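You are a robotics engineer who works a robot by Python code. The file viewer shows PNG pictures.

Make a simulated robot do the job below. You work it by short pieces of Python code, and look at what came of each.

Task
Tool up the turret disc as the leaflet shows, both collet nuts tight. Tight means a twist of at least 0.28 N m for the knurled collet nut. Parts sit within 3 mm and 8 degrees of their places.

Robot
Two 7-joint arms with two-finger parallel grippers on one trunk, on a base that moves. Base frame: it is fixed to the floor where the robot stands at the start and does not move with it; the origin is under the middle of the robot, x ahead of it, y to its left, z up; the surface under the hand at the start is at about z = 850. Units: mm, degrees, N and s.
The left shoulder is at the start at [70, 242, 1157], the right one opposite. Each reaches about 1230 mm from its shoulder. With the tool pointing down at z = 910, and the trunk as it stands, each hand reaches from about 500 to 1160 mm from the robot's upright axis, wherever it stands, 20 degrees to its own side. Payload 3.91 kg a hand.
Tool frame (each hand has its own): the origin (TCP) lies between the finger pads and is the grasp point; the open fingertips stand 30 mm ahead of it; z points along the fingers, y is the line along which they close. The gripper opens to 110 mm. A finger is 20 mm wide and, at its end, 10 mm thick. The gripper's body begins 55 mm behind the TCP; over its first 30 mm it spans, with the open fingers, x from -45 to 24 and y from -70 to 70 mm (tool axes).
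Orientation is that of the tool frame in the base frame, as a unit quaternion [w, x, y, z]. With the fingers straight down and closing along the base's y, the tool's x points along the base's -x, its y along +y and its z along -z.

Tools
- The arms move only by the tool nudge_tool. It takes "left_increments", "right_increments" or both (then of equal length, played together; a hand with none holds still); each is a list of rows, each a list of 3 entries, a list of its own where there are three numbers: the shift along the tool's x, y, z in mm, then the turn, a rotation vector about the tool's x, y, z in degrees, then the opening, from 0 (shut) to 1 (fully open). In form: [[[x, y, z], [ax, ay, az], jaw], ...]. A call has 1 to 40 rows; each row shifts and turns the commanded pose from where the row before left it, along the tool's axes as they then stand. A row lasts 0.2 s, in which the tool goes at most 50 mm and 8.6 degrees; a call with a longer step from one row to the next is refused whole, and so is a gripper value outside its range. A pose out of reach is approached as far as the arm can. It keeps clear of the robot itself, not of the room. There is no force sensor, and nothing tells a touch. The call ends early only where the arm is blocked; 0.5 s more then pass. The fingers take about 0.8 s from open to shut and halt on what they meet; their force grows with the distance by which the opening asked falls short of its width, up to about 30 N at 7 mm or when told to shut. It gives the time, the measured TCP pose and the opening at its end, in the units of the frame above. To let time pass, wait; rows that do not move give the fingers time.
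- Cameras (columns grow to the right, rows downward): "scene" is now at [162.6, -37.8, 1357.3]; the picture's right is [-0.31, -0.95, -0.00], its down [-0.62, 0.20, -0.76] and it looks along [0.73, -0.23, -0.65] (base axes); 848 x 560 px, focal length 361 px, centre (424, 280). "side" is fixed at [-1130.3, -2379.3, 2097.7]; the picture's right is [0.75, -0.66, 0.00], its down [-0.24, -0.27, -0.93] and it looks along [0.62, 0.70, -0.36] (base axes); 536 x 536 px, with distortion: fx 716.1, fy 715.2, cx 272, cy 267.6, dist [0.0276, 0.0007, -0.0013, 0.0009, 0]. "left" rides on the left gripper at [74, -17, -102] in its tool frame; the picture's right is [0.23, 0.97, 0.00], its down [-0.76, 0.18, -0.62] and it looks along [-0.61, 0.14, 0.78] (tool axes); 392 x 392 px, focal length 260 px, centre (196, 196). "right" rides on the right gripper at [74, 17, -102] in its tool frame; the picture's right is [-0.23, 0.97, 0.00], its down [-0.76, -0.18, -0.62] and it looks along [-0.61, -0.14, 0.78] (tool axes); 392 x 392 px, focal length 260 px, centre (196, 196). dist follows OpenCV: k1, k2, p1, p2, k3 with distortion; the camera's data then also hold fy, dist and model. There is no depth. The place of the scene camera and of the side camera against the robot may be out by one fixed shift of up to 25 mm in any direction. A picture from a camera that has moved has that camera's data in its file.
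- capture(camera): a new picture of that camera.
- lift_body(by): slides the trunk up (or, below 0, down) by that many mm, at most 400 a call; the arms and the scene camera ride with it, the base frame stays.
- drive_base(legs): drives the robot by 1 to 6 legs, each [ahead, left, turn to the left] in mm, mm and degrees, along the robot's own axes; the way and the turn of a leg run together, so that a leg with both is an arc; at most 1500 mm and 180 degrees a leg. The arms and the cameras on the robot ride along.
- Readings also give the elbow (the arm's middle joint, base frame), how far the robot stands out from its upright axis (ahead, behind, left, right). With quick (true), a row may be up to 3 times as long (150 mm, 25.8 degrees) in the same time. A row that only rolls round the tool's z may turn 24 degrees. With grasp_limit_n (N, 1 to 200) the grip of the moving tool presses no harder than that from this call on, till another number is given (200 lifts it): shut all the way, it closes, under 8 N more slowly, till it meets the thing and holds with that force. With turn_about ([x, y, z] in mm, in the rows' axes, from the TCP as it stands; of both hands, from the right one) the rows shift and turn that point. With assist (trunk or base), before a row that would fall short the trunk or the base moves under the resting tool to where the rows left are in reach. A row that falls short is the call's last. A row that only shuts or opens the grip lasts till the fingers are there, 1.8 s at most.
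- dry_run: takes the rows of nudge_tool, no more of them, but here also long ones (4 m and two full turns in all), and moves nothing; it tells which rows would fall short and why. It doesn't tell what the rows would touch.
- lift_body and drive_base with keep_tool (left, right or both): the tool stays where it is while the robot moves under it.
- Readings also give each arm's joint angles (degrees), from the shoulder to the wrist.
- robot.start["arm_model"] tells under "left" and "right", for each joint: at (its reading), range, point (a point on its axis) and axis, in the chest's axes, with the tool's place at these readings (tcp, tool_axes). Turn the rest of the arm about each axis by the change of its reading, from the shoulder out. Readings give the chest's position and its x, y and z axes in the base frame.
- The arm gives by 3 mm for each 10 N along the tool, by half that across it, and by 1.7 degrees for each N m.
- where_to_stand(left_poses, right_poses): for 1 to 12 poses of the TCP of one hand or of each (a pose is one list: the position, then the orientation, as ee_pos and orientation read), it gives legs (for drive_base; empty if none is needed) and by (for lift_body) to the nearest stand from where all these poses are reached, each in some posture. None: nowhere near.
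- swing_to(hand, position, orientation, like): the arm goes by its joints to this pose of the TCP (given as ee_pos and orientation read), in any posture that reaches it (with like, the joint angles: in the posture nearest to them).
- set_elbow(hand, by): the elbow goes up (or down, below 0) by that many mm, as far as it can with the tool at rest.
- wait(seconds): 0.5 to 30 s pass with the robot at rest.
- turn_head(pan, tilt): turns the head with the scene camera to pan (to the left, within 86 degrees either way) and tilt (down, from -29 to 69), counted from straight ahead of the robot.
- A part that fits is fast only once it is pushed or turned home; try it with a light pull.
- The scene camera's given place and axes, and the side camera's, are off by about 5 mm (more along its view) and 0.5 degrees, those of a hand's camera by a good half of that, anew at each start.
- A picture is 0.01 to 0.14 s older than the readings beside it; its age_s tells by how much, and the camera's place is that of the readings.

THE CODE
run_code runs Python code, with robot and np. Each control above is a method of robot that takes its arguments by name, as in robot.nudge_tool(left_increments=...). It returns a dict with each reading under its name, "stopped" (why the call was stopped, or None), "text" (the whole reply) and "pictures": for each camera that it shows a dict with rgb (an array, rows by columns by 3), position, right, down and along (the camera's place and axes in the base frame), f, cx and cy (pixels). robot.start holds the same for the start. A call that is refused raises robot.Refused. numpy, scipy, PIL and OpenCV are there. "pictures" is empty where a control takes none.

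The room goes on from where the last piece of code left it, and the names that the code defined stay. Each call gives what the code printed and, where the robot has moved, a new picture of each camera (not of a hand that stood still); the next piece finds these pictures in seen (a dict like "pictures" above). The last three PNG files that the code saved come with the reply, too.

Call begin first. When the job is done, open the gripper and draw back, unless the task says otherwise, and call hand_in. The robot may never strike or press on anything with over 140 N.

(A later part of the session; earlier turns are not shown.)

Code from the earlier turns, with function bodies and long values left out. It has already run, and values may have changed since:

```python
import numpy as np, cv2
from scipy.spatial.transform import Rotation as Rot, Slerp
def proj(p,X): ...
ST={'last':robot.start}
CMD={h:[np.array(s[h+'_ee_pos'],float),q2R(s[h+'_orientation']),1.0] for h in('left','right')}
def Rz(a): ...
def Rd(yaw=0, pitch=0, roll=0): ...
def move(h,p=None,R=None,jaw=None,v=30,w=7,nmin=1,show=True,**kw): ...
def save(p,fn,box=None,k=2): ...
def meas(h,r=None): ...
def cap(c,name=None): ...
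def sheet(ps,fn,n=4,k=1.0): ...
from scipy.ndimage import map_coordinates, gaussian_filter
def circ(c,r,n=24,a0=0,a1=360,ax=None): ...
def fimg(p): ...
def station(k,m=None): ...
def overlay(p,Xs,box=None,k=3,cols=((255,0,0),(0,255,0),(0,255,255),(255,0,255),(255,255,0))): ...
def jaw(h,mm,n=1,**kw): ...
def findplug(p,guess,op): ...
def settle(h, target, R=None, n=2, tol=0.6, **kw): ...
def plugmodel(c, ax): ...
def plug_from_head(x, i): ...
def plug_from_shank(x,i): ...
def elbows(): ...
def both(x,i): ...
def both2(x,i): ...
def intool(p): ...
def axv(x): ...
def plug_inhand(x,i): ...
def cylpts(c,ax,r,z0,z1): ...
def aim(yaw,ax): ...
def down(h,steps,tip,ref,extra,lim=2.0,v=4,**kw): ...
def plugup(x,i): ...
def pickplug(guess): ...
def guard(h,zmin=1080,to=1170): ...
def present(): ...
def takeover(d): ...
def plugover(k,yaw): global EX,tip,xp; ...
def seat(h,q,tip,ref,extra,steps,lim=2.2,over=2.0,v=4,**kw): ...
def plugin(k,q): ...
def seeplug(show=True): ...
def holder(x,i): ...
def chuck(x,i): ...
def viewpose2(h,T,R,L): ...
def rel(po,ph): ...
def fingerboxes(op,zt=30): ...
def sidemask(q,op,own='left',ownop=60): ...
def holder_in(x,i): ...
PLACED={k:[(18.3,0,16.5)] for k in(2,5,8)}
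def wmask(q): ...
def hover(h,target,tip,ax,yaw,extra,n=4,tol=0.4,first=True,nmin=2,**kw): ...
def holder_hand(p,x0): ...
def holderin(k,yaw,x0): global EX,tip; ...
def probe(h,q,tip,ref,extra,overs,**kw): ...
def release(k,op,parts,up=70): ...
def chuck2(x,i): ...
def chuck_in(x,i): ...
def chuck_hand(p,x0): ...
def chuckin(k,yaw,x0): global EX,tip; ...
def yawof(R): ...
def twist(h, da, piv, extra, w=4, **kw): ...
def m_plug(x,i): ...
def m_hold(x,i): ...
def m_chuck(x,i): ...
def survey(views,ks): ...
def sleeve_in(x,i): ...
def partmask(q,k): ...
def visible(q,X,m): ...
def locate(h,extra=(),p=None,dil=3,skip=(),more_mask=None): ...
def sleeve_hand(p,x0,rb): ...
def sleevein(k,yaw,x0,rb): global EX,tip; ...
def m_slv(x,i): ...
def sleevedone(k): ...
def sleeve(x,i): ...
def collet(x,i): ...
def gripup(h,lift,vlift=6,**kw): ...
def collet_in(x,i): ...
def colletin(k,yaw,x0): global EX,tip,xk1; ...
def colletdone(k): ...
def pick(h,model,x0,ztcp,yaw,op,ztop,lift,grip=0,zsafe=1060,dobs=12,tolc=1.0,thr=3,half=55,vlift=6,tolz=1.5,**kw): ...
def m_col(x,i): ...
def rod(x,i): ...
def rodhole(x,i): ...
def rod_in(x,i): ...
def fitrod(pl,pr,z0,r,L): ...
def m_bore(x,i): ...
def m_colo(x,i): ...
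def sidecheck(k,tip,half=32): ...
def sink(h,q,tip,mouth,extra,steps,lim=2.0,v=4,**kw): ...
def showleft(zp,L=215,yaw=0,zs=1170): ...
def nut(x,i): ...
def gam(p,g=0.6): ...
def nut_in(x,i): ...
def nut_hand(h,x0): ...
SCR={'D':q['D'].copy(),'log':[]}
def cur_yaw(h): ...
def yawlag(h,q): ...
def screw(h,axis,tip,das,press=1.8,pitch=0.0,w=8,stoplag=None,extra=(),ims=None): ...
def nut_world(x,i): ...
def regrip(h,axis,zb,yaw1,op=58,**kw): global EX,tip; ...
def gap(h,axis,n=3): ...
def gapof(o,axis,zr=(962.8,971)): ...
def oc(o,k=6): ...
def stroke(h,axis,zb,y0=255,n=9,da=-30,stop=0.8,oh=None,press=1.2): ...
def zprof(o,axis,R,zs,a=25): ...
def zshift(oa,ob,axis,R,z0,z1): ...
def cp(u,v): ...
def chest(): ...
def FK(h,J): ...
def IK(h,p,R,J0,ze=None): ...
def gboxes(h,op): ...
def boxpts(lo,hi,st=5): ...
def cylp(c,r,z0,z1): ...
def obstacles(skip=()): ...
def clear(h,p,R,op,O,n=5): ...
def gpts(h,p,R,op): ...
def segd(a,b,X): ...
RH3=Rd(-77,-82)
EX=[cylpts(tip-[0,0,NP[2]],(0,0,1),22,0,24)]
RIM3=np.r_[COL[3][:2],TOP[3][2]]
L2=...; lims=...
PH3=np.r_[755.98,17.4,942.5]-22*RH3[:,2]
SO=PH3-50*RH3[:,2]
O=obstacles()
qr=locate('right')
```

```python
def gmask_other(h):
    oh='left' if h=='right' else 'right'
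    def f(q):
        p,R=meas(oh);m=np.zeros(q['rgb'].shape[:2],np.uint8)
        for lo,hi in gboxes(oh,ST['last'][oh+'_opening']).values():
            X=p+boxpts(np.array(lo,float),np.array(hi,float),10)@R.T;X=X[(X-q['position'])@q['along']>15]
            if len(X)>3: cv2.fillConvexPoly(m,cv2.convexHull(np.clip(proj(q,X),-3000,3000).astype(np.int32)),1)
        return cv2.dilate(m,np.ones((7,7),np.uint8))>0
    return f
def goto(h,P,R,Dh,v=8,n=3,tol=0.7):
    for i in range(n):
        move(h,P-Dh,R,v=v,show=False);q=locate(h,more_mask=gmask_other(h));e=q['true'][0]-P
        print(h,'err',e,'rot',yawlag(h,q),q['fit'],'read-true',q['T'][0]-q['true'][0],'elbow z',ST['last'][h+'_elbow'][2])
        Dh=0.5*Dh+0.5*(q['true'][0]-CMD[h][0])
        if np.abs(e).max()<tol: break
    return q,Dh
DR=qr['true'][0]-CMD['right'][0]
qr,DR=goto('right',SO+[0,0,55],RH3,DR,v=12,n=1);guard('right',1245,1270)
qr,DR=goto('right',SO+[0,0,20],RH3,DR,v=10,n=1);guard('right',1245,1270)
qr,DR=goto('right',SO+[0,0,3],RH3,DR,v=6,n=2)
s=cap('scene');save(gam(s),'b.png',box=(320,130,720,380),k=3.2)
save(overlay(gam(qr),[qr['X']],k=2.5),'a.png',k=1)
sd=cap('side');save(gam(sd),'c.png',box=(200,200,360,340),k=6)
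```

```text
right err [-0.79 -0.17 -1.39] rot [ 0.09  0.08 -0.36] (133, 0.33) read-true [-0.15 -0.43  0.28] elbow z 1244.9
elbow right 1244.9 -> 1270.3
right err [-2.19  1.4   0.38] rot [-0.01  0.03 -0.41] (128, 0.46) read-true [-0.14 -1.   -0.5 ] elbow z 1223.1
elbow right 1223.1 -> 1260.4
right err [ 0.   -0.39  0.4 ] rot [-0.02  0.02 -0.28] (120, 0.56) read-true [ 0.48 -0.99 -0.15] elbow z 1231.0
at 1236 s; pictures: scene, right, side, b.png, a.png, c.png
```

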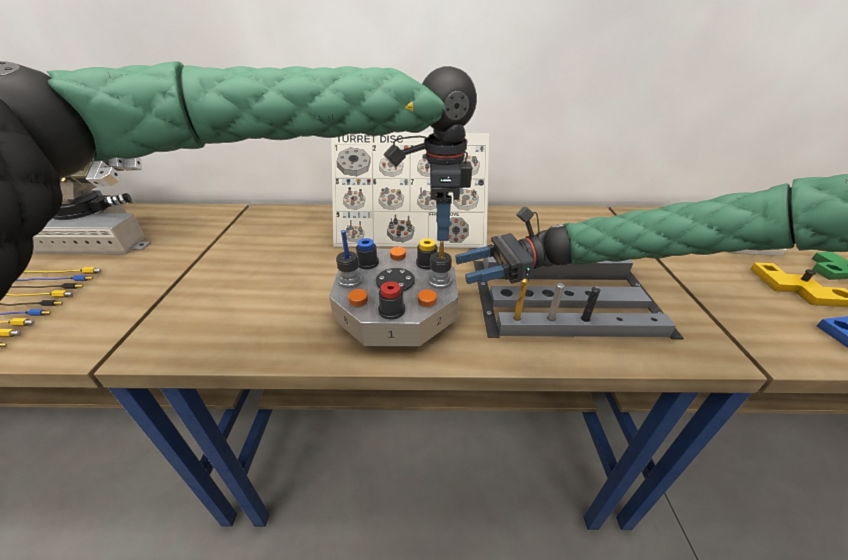

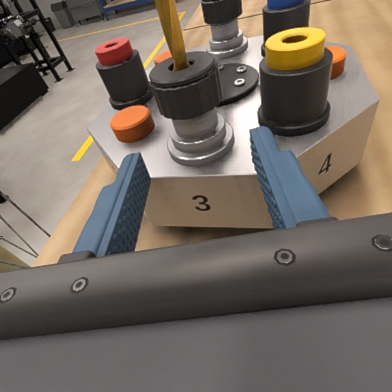

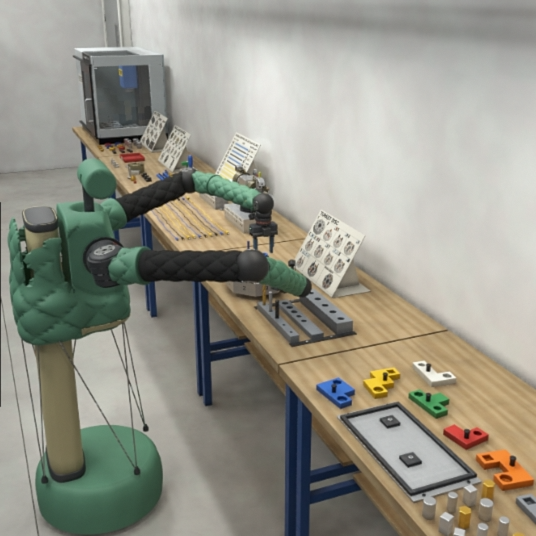

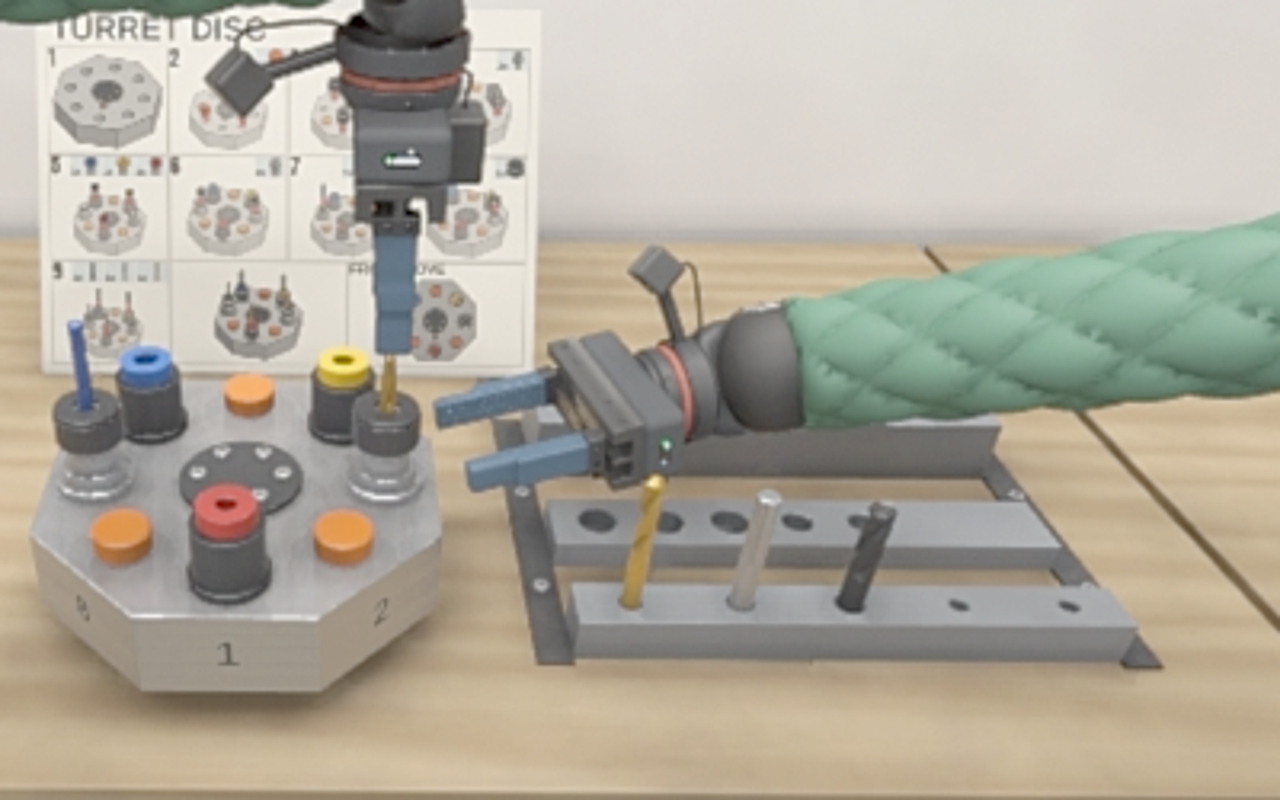

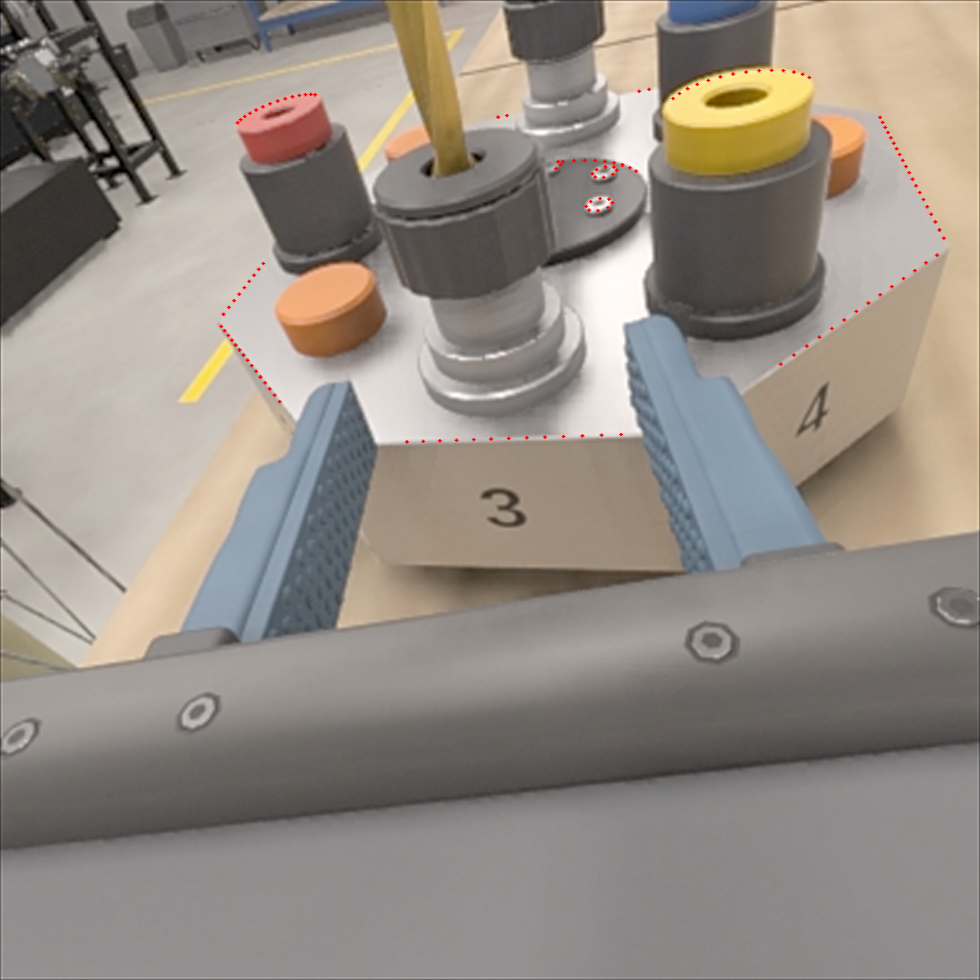

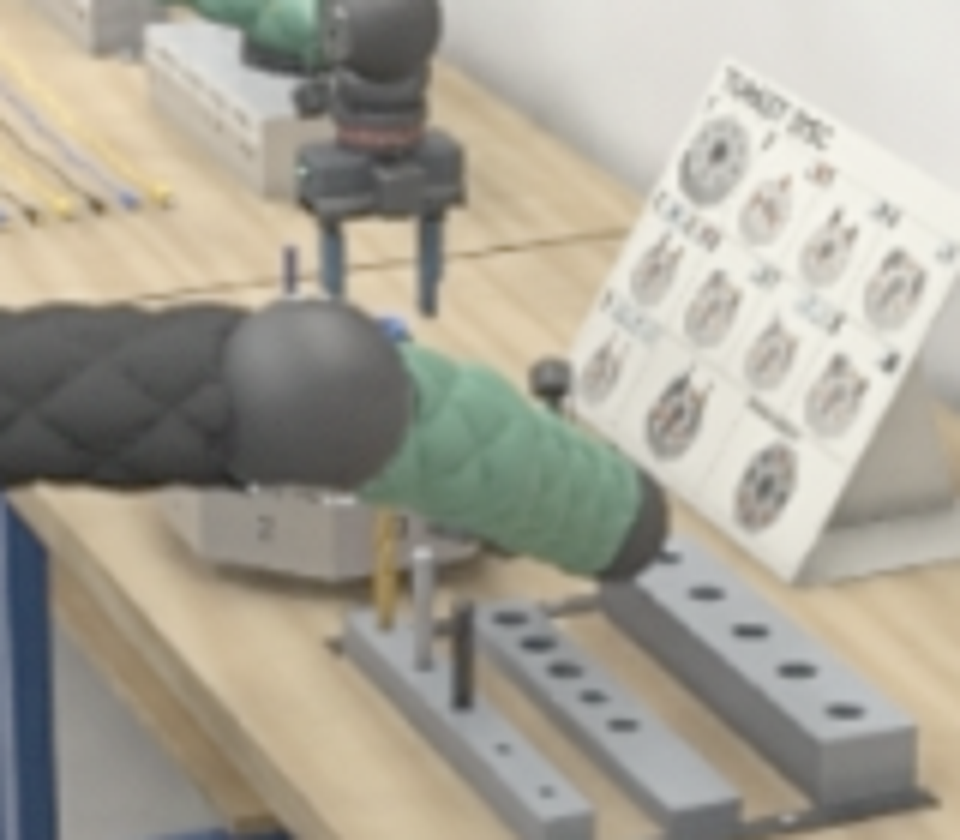

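```python
qr,DR=goto('right',PH3-25*RH3[:,2]+[0,0,3],RH3,DR,v=6,n=1)
qr,DR=goto('right',PH3+[0,0,2.5],RH3,DR,v=5,n=1)
qr,DR=goto('right',PH3+[0,0,-0.3],RH3,DR,v=3,n=4,tol=0.6)
save(overlay(gam(qr),[qr['X'],circ(station(3)+[0,0,0],24.7,36)[0] if False else qr['X'][:1]],k=2.5),'a.png',k=1)
l=cap('left');save(gam(l),'b.png',box=(100,0,300,200),k=4)
```

```text
right err [ 1.25 -1.43  1.55] rot [ 0.04 -0.   -0.3 ] (119, 0.43) read-true [ 0.79 -0.19  0.21] elbow z 1212.9
right err [ 1.12 -0.96 -1.36] rot [ 0.07  0.05 -0.31] (94, 0.25) read-true [ 0.77 -0.55 -0.09] elbow z 1204.6
right err [-0.32  0.87 -0.64] rot [ 0.06  0.08 -0.33] (95, 0.32) read-true [ 0.51 -0.25  0.35] elbow z 1208.7
right err [ 0.23 -0.88  0.56] rot [ 0.06  0.1  -0.34] (89, 0.27) read-true [ 0.35 -0.63 -0.68] elbow z 1208.0
right err [0.42 0.51 0.25] rot [ 0.04  0.12 -0.31] (88, 0.32) read-true [ 0.27 -0.39 -0.11] elbow z 1204.4
at 1241 s; pictures: scene, right, side, a.png, b.png
```

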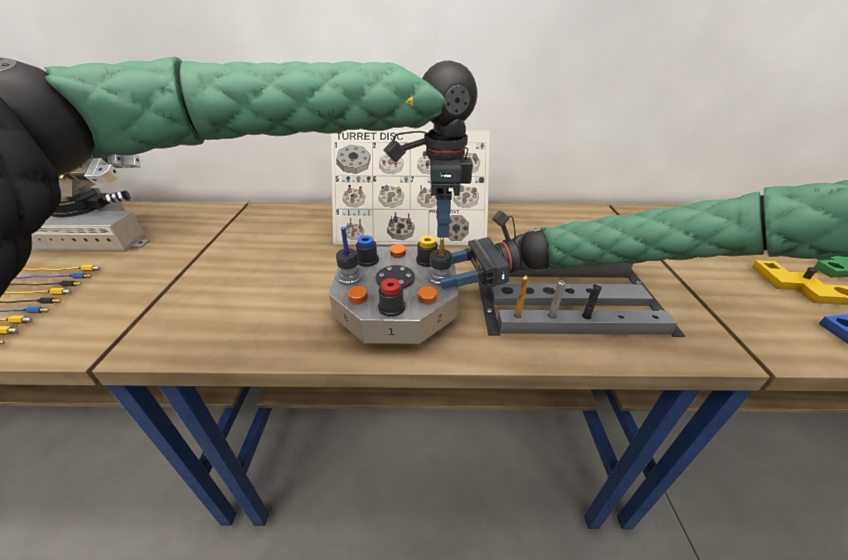

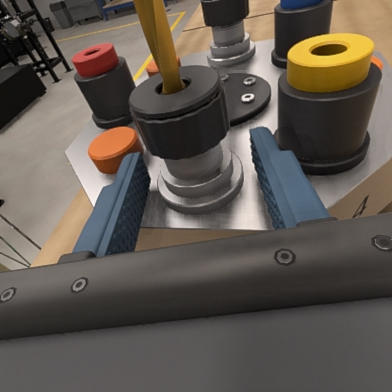

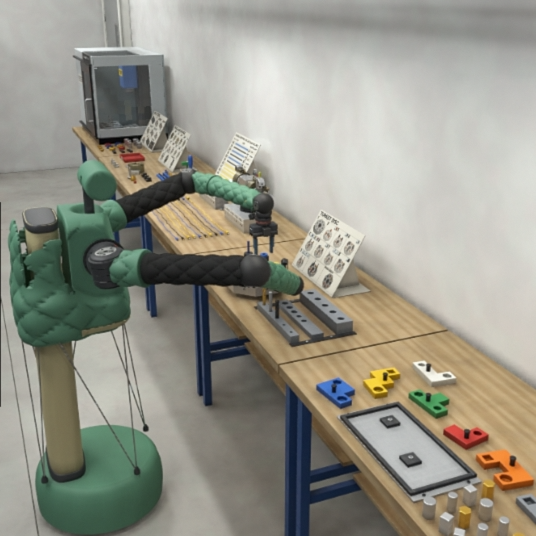

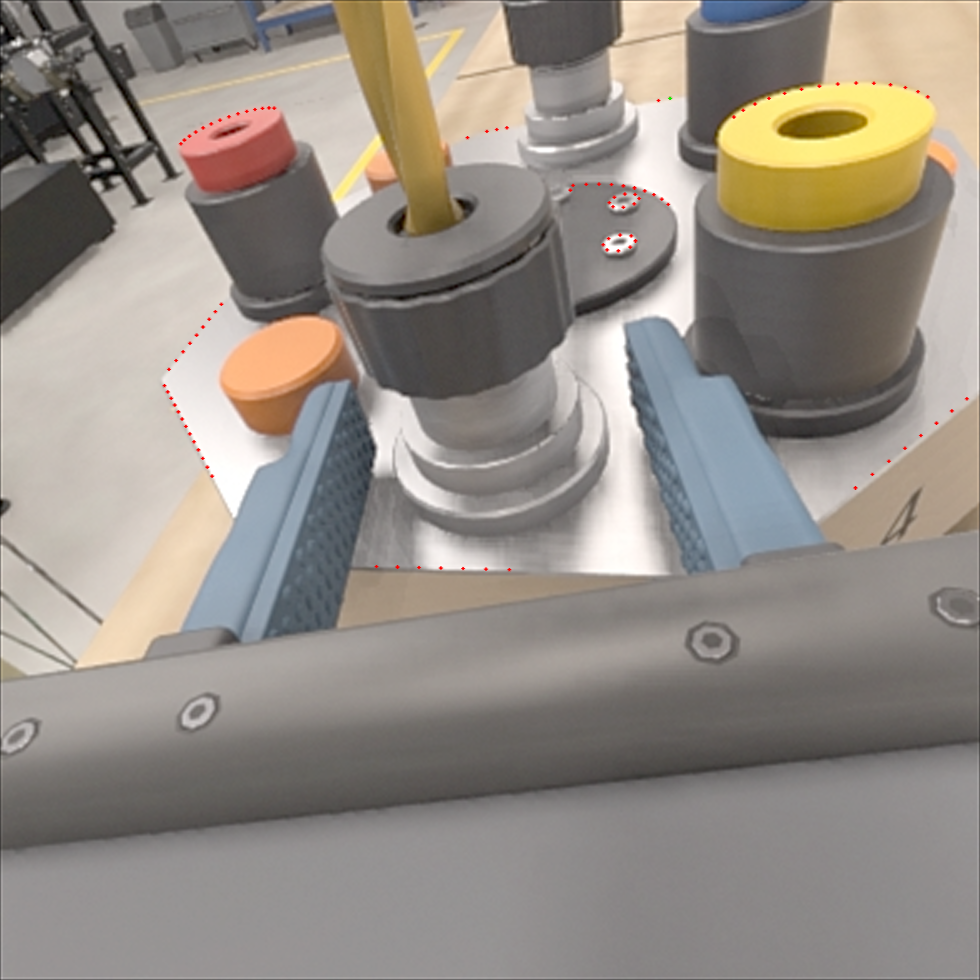

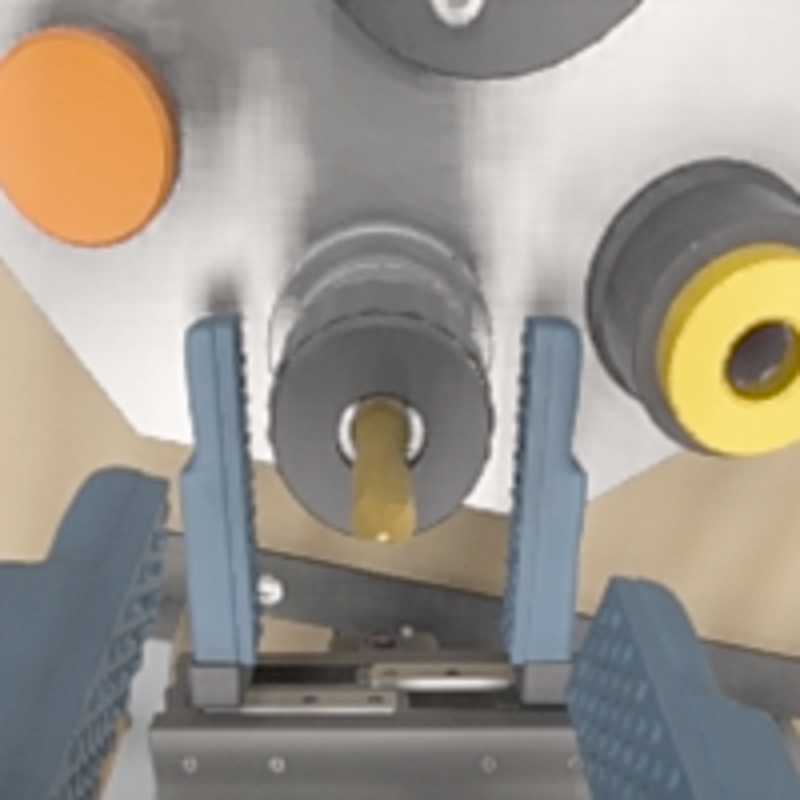

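```python
move('left',None,Rd(150),jaw=54/110,w=20,show=False);SCR['yaw']=150.
DL=SCR['D'].copy()
ql,DL=goto('left',np.r_[RIM3[:2],1025],Rd(150),DL,v=8,n=2)
ql,DL=goto('left',np.r_[RIM3[:2],1000],Rd(150),DL,v=5,n=4)
qr,DR=goto('right',PH3+2*RH3[:,2]+[0,0,-0.3],RH3,DR,v=3,n=4,tol=0.7)
jaw('right',0,grasp_limit_n=200)
jaw('left',0,grasp_limit_n=200)
qr=locate('right',more_mask=gmask_other('right'));ql=locate('left',EX,more_mask=gmask_other('left'))
print(qr['true'][0]-PH3,yawlag('right',qr),qr['fit'],ql['true'][0]-RIM3,yawlag('left',ql),ql['fit'])
save(overlay(gam(qr),[qr['X']],k=2.5),'a.png',k=1);save(overlay(gam(ql),[ql['X']],k=2.5),'b.png',k=1)
```

```text
left err [-1.98  0.99  0.03] rot [ 0.06  0.16 -0.05] (71, 0.18) read-true [ 0.03 -0.31 -0.2 ] elbow z 1213.1
left err [-0.28  0.73 -0.1 ] rot [ 0.05  0.14 -0.03] (71, 0.18) read-true [-0.5   0.23  0.23] elbow z 1213.6
left err [ 2.45  0.77 -0.3 ] rot [ 0.02  0.12 -0.03] (62, 0.21) read-true [-0.26 -0.17 -0.1 ] elbow z 1200.6
left err [ 0.54 -0.27 -0.81] rot [ 0.02  0.15 -0.02] (66, 0.22) read-true [-0.8  -0.12 -0.03] elbow z 1200.6
left err [ 0.61 -0.28 -0.65] rot [ 0.02  0.15 -0.01] (66, 0.19) read-true [-0.77 -0.13  0.06] elbow z 1200.6
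right err [-0.38  0.99  0.01] rot [ 0.03  0.05 -0.37] (62, 0.42) read-true [ 0.16 -0.7  -0.37] elbow z 1203.9
right err [-0.26  0.06  0.41] rot [ 0.08  0.06 -0.34] (64, 0.38) read-true [-0.06 -0.66 -0.54] elbow z 1203.4
right t 1249.0 pos [759.93  -2.85 945.  ] err [-3.25 -2.38  1.1 ] rot [ 0.22  0.14 -0.38] open 48.8 J [99.0, 41.1, -122.2, 96.9, 16.3, 50.7, -118.7] stop None
left t 1250.2 pos [757.33  16.67 998.6 ] err [ 0.1   4.57 -3.35] rot [ 0.    0.   -0.03] open 42.3 J [95.1, 24.4, -91.8, 98.6, -85.9, 89.4, 44.2] stop None
[-1.06  2.12 -0.8 ] [ 0.21  0.07 -0.26] (69, 0.47) [ 0.53 -0.45 27.98] [0.06 0.12 0.  ] (68, 0.24)
at 1250 s; pictures: scene, right, left, side, a.png, b.png
```

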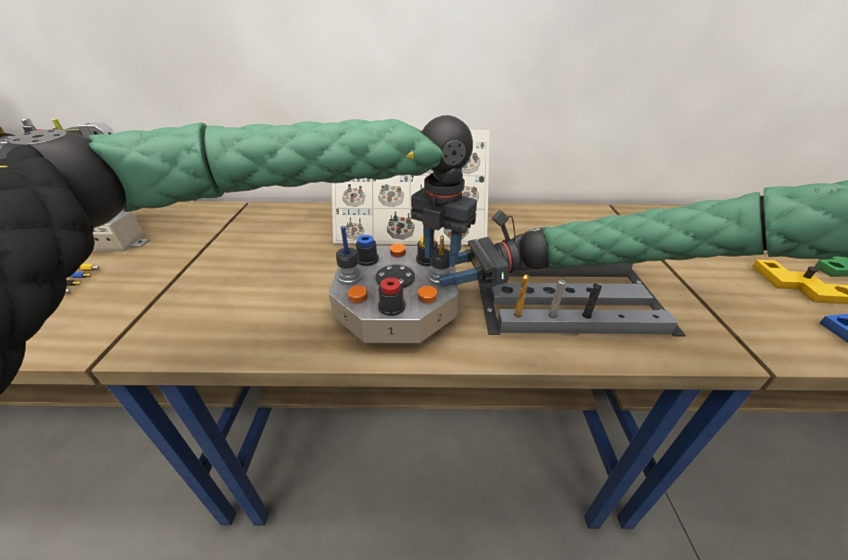

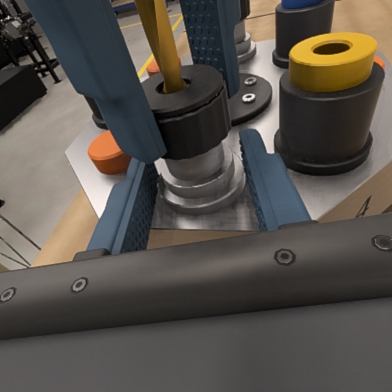

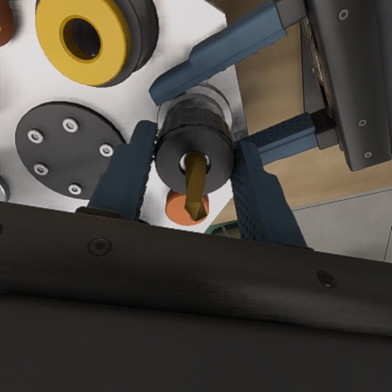

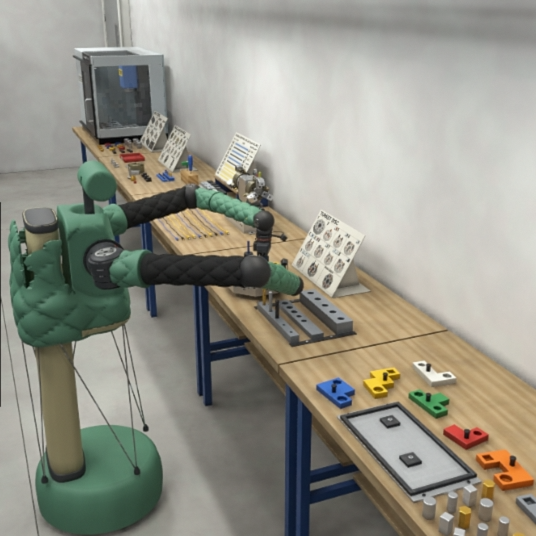

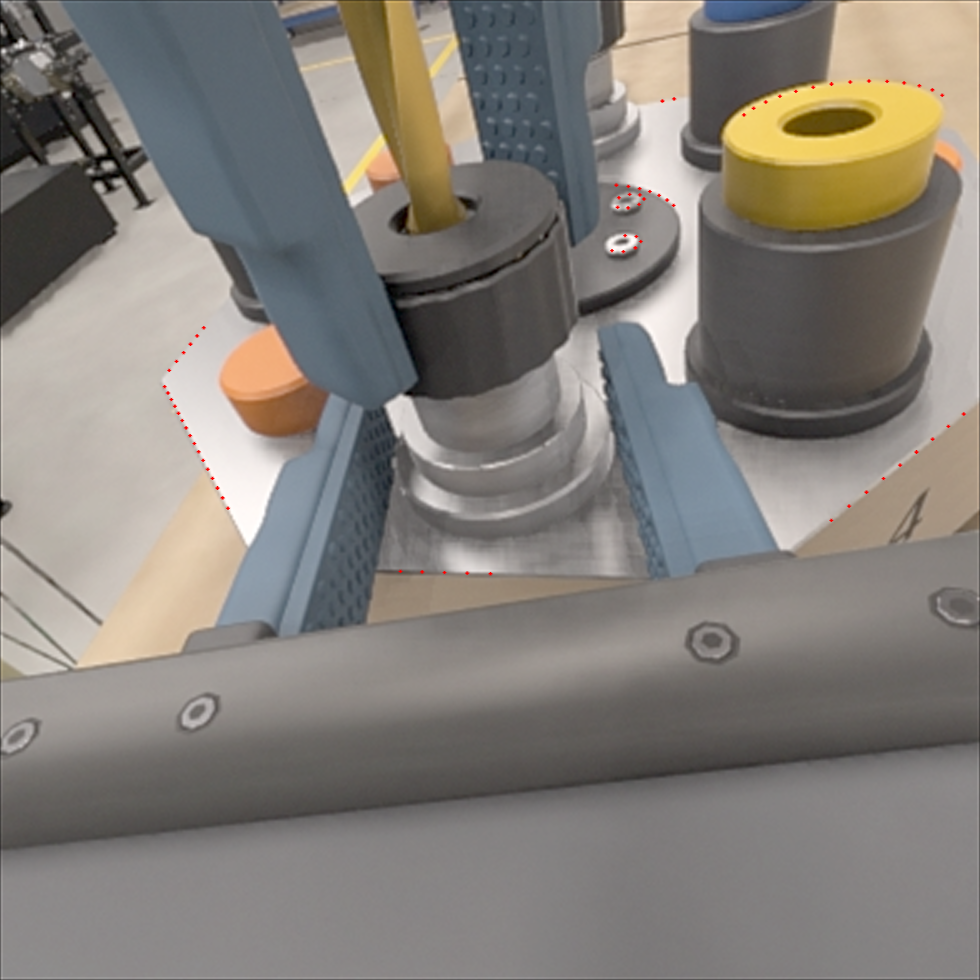

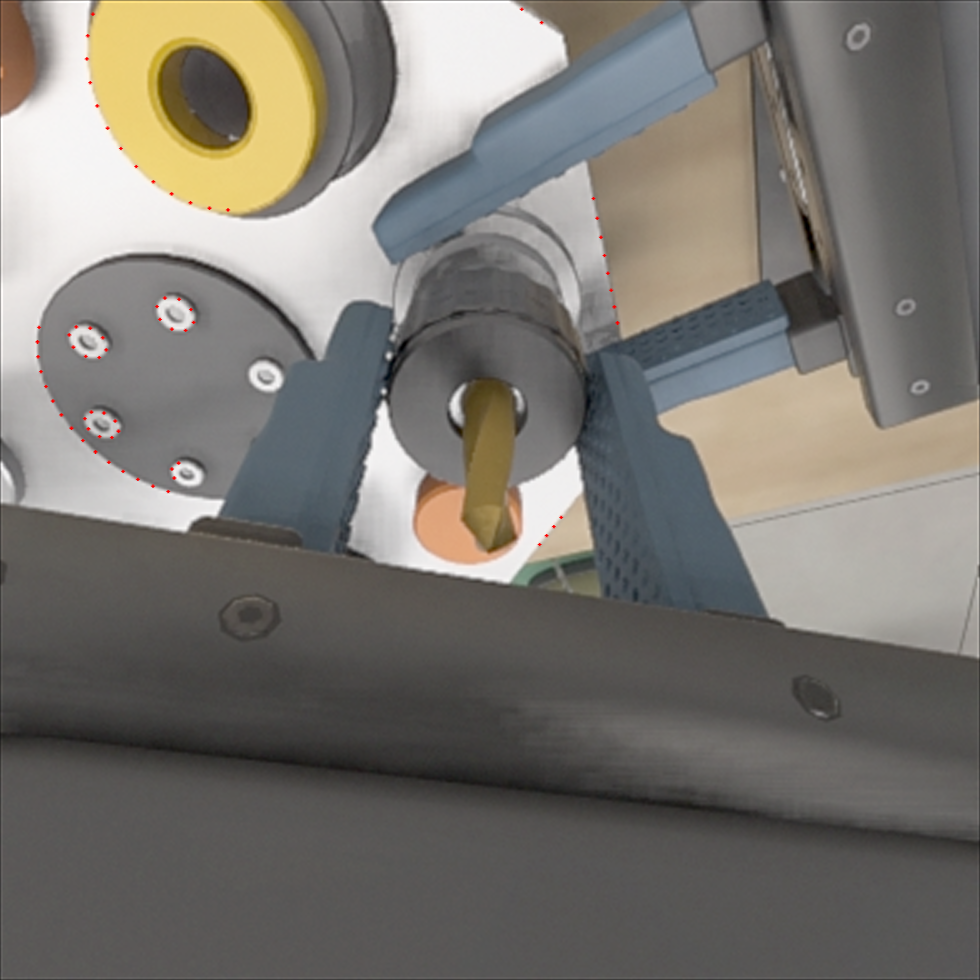

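```python
def rdlag(h):
    return Rot.from_matrix(meas(h)[1]@CMD[h][1].T).as_rotvec(degrees=True)
def tighten(h,das,stop=1.0,LG=None):
    oh='left' if h=='right' else 'right';LG=[] if LG is None else LG
    for da in das:
        if da: move(h,None,Rz(da)@CMD[h][1],w=2.5,show=False);SCR['yaw']+=da
        q=locate(h,EX,more_mask=gmask_other(h));o=locate(oh,more_mask=gmask_other(oh))
        a,b=yawlag(h,q),yawlag(oh,o);LG.append((SCR['yaw'],q,o,a[2],b[2]))
        print('yaw %.0f turner lag %.2f read %.2f | holder %.2f read %.2f'%(SCR['yaw'],a[2],rdlag(h)[2],b[2],rdlag(oh)[2]),'open',q['open'],o['open'],'pos',q['true'][0],o['true'][0],q['fit'],o['fit'])
        if a[2]>stop: print('stiff');break
    return LG
def showLG(LG,n=6,bh=(125,20,265,220)):
    sheet([overlay(gam(l[1]),[],(140,75,255,235),2.2) for l in LG],'a.png',n=n)
    sheet([overlay(gam(l[2]),[],bh,1.85) for l in LG],'b.png',n=n)
LG=tighten('left',[0]+[-4]*11,stop=0.9);showLG(LG)
```

```text
yaw 150 turner lag 0.00 read -0.03 | holder -0.26 read -0.21 open 42.3 48.8 pos [ 756.89   16.96 1000.04] [759.82  -1.71 944.77] (68, 0.23) (69, 0.47)
yaw 146 turner lag 0.48 read 0.43 | holder -0.54 read -0.55 open 42.3 48.8 pos [ 756.89   16.94 1000.07] [759.79  -1.69 944.64] (65, 0.22) (64, 0.34)
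yaw 142 turner lag 0.54 read 0.54 | holder -0.68 read -0.79 open 42.3 48.8 pos [ 756.9    17.04 1000.24] [759.64  -1.68 944.69] (63, 0.24) (63, 0.34)
yaw 138 turner lag 0.67 read 0.59 | holder -0.62 read -0.62 open 42.3 48.8 pos [ 756.89   17.12 1000.09] [759.76  -1.62 944.7 ] (59, 0.23) (58, 0.34)
yaw 134 turner lag 0.42 read 0.32 | holder -0.71 read -0.79 open 42.3 48.8 pos [ 756.7    17.22 1000.12] [759.6   -1.6  944.73] (52, 0.18) (56, 0.32)
yaw 130 turner lag 0.53 read 0.51 | holder -0.79 read -0.90 open 42.3 48.8 pos [ 756.8    17.18 1000.11] [759.52  -1.66 944.82] (48, 0.28) (52, 0.23)
yaw 126 turner lag 0.46 read 0.50 | holder -0.81 read -0.90 open 42.3 48.8 pos [756.76  17.32 999.92] [759.49  -1.62 944.81] (48, 0.29) (54, 0.2)
yaw 122 turner lag 0.53 read 0.49 | holder -0.80 read -0.85 open 42.4 48.8 pos [756.41  17.39 999.93] [759.66  -1.66 944.81] (53, 0.31) (58, 0.26)
yaw 118 turner lag 0.66 read 0.66 | holder -0.76 read -0.74 open 42.4 48.8 pos [ 756.29   17.2  1000.02] [759.73  -1.67 944.7 ] (51, 0.27) (55, 0.31)
yaw 114 turner lag 0.88 read 0.84 | holder -0.86 read -0.96 open 42.6 48.8 pos [ 755.68   17.74 1000.13] [759.56  -1.77 944.73] (55, 0.33) (57, 0.23)
yaw 110 turner lag 0.40 read 0.30 | holder -0.79 read -0.96 open 42.1 48.8 pos [ 755.97   17.05 1000.12] [759.58  -1.82 944.71] (56, 0.21) (57, 0.19)
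yaw 106 turner lag 0.14 read 0.08 | holder -0.44 read -0.50 open 41.6 48.8 pos [ 755.84   17.77 1000.08] [759.71  -1.65 944.79] (61, 0.29) (54, 0.25)
at 1258 s; pictures: scene, left, side, a.png, b.png
```

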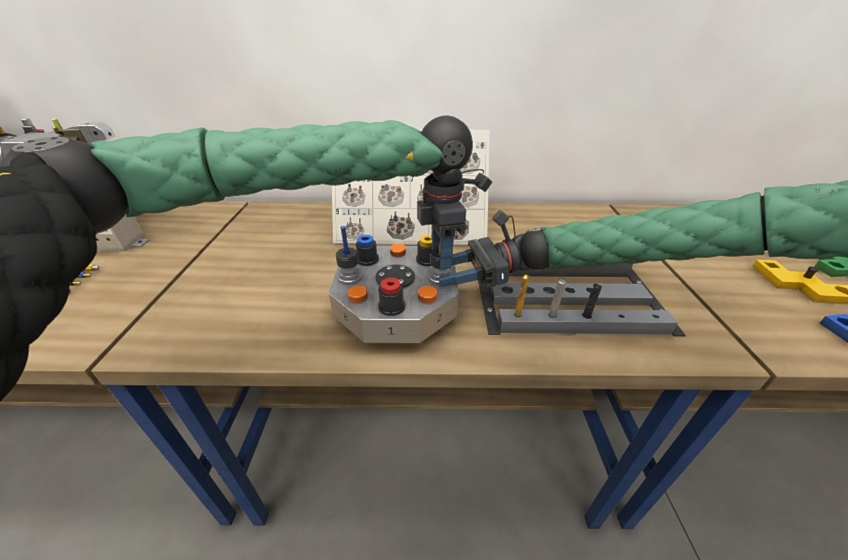

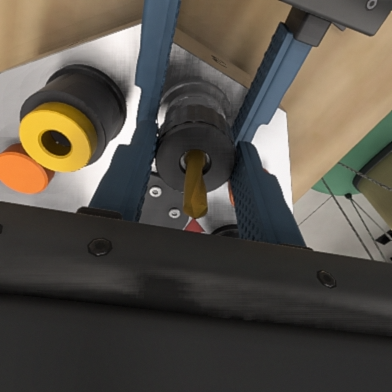

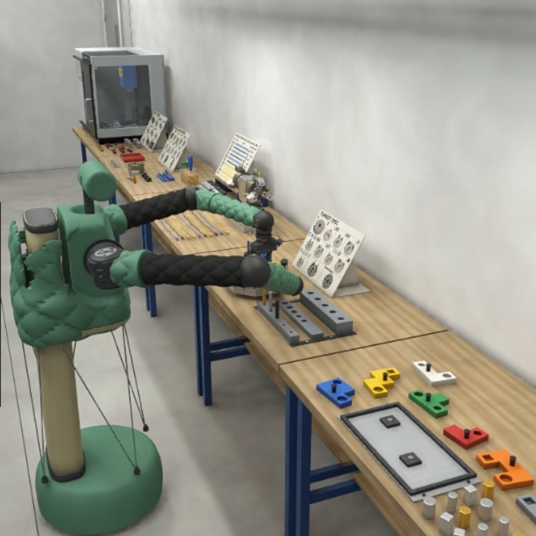

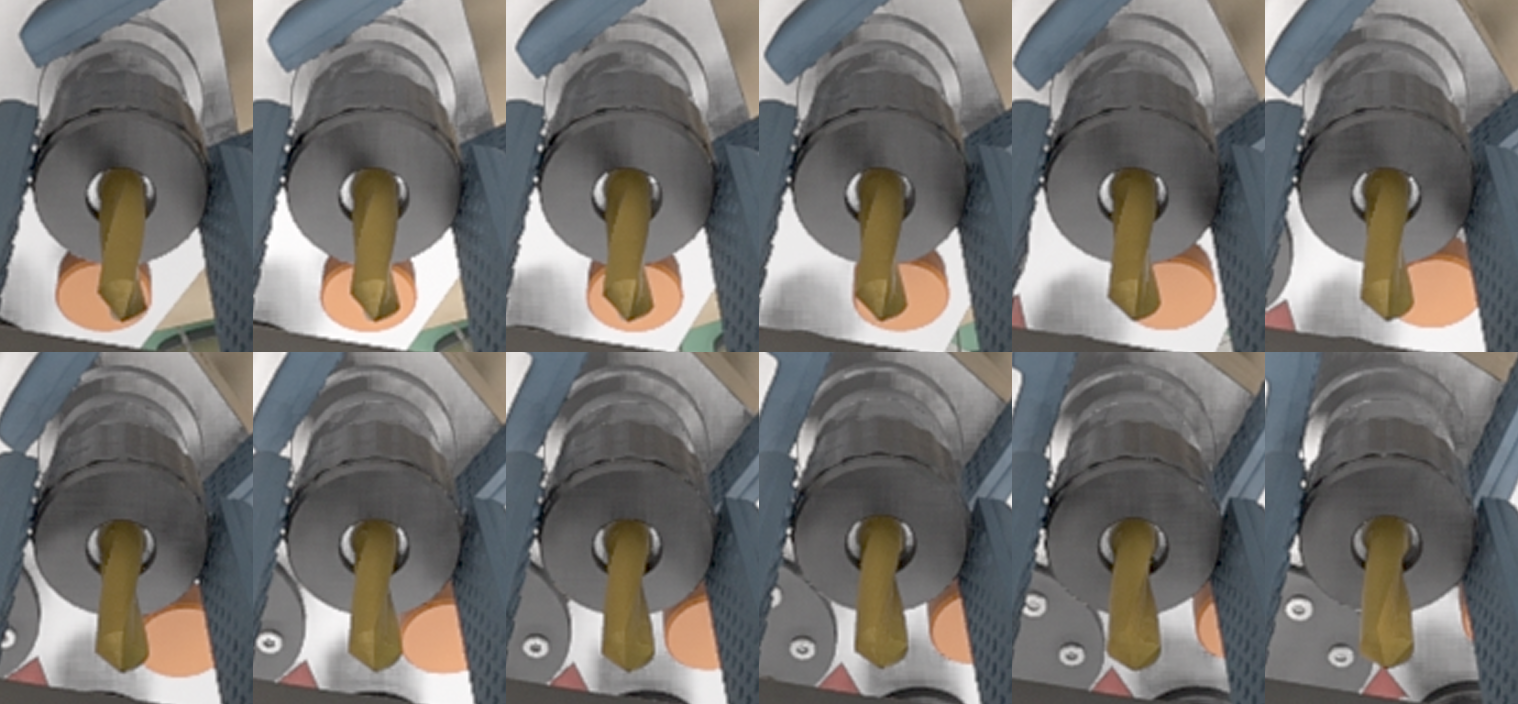

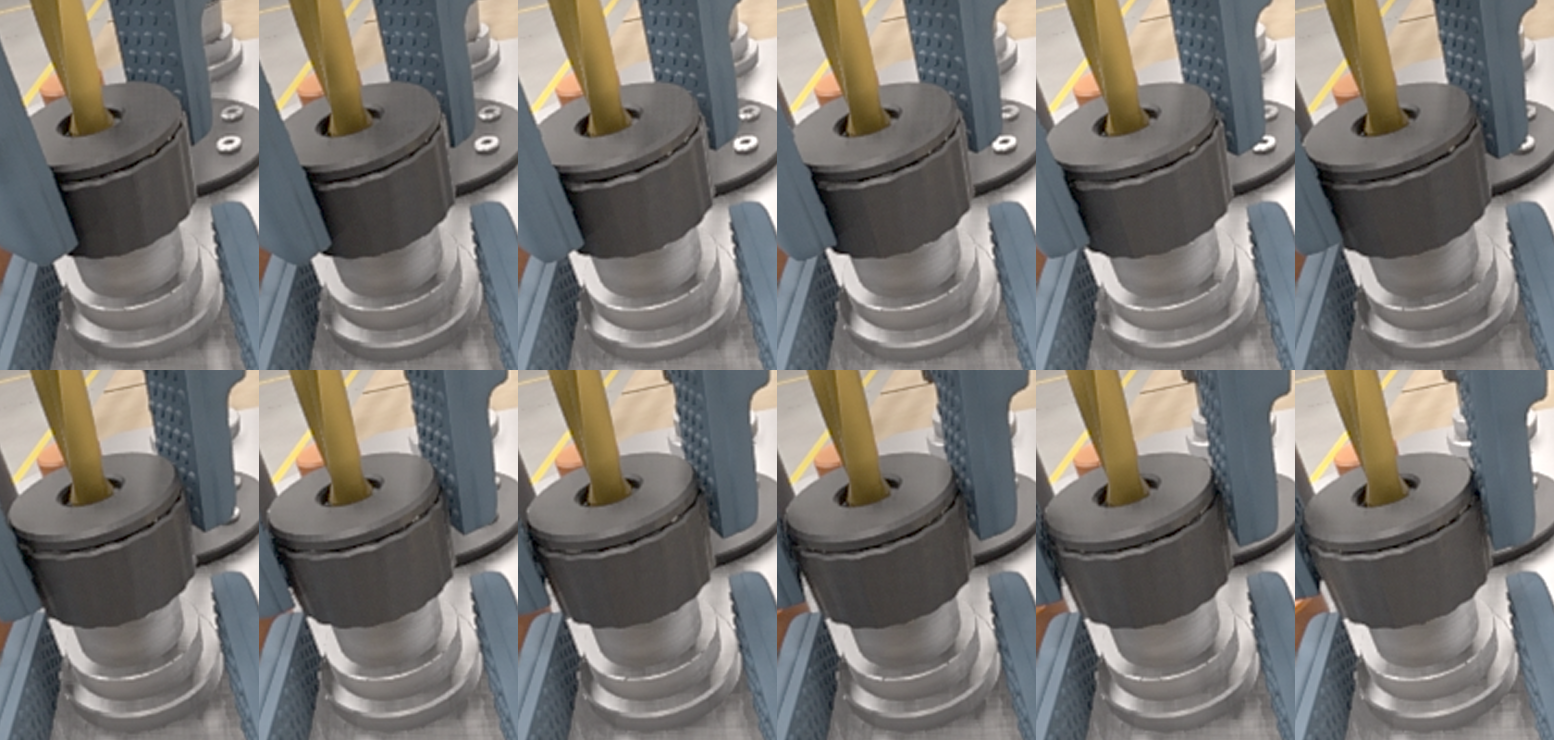

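```python
def unroll(o,axis,R=21.0,z=(958,990),a=75,st=0.2,da=0.5):
    im=fimg(o).mean(2);v=o['position']-axis;ph=np.degrees(np.arctan2(v[1],v[0]));ph=round(ph/5)*5
    A=np.radians(ph+np.arange(-a,a,da));zs=np.arange(z[1],z[0],-st)
    X=np.stack([axis[0]+R*np.cos(A)[None]+0*zs[:,None],axis[1]+R*np.sin(A)[None]+0*zs[:,None],zs[:,None]+0*A[None]],-1)
    u=proj(o,X)-0.5;return map_coordinates(im,[u[...,1],u[...,0]],order=3),np.degrees(A),zs
ref=LG[0][2]
U=[]
for l in LG:
    o=dict(l[2]);u,A,zs=unroll(o,RIM3);U.append(u)
print(U[0].shape,U[0].min(),U[0].max())
def g8(u,lo=0,hi=None,g=0.6):
    hi=hi or u.max();return np.dstack([(255*np.clip((u-lo)/(hi-lo),0,1)**g).astype(np.uint8)]*3)
sheet([g8(u,10,140) for u in U],'a.png',n=3,k=1.7)
```

```text
(160, 300) 0.5183884 197.53383
at 1258 s; pictures: a.png
```

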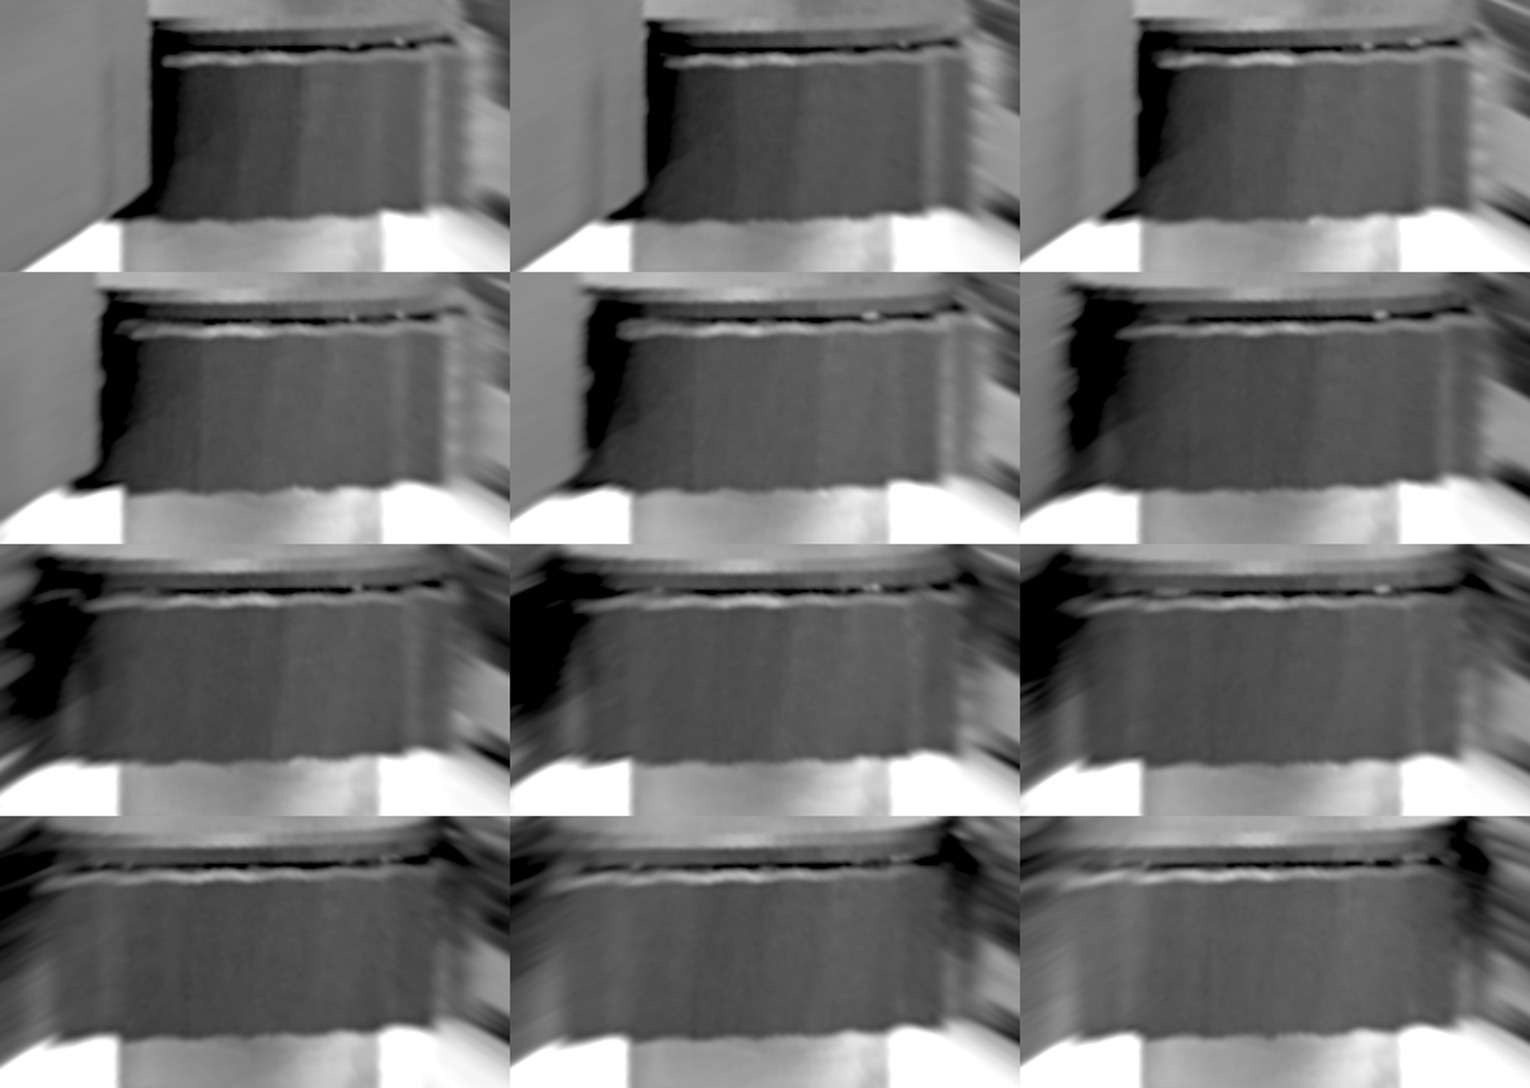

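```python
def knurl(o,axis,N=18,a=42):
    u,A,zs=unroll(o,axis,a=a,z=(959,970),st=0.1)
    top=u[zs>966].mean(0);bot=u[zs<961.2].mean(0)
    f=np.clip((u-top)/(bot-top),0,1);ze=zs[-1]+f.sum(0)*0.1
    ok=(bot-top)>25
    t=np.radians(A-A.mean());M=np.c_[np.cos(N*np.radians(A)),np.sin(N*np.radians(A)),np.ones_like(t),t,t*t]
    c=np.linalg.lstsq(M[ok],ze[ok],rcond=None)[0]
    return np.degrees(np.arctan2(c[1],c[0]))/N,np.hypot(c[0],c[1]),c[2]
for N in (16,18,20): print(N,np.mean([knurl(l[2],RIM3,N)[1] for l in LG]))
ph=np.array([knurl(l[2],RIM3) for l in LG]);pu=np.unwrap(ph[:,0],period=20)
for l,p,r in zip(LG,pu,ph): print(l[0],'nut %.1f'%(p-pu[0]),'hand %.1f'%(l[0]-LG[0][0]+l[3]),r[1:].round(2),'lags %.2f %.2f'%(l[3],l[4]-LG[0][4]))
sheet([overlay(gam(l[2]),[],(125,0,205,100),4) for l in LG[::2]+[LG[-1]]],'a.png',n=4)
```

```text
16 0.06364753276471417
18 0.1011683783144673
20 0.21443699198177255
150.0 nut 0.0 hand 0.0 [  0.14 963.81] lags 0.00 0.00
146.0 nut -3.4 hand -3.5 [  0.16 963.74] lags 0.48 -0.28
142.0 nut -10.1 hand -7.5 [  0.11 963.85] lags 0.54 -0.41
138.0 nut -12.3 hand -11.3 [  0.16 963.85] lags 0.67 -0.36
134.0 nut -17.2 hand -15.6 [  0.11 963.89] lags 0.42 -0.45
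130.0 nut -21.6 hand -19.5 [  0.06 964.01] lags 0.53 -0.52
126.0 nut -28.3 hand -23.5 [  0.06 964.07] lags 0.46 -0.55
122.0 nut -30.0 hand -27.5 [  0.08 963.93] lags 0.53 -0.53
118.0 nut -32.3 hand -31.3 [  0.09 963.76] lags 0.66 -0.49
114.0 nut -37.1 hand -35.1 [  0.08 963.73] lags 0.88 -0.60
110.0 nut -37.8 hand -39.6 [  0.09 963.66] lags 0.40 -0.52
106.0 nut -36.8 hand -43.9 [  0.09 963.85] lags 0.14 -0.18
at 1258 s; pictures: a.png
```

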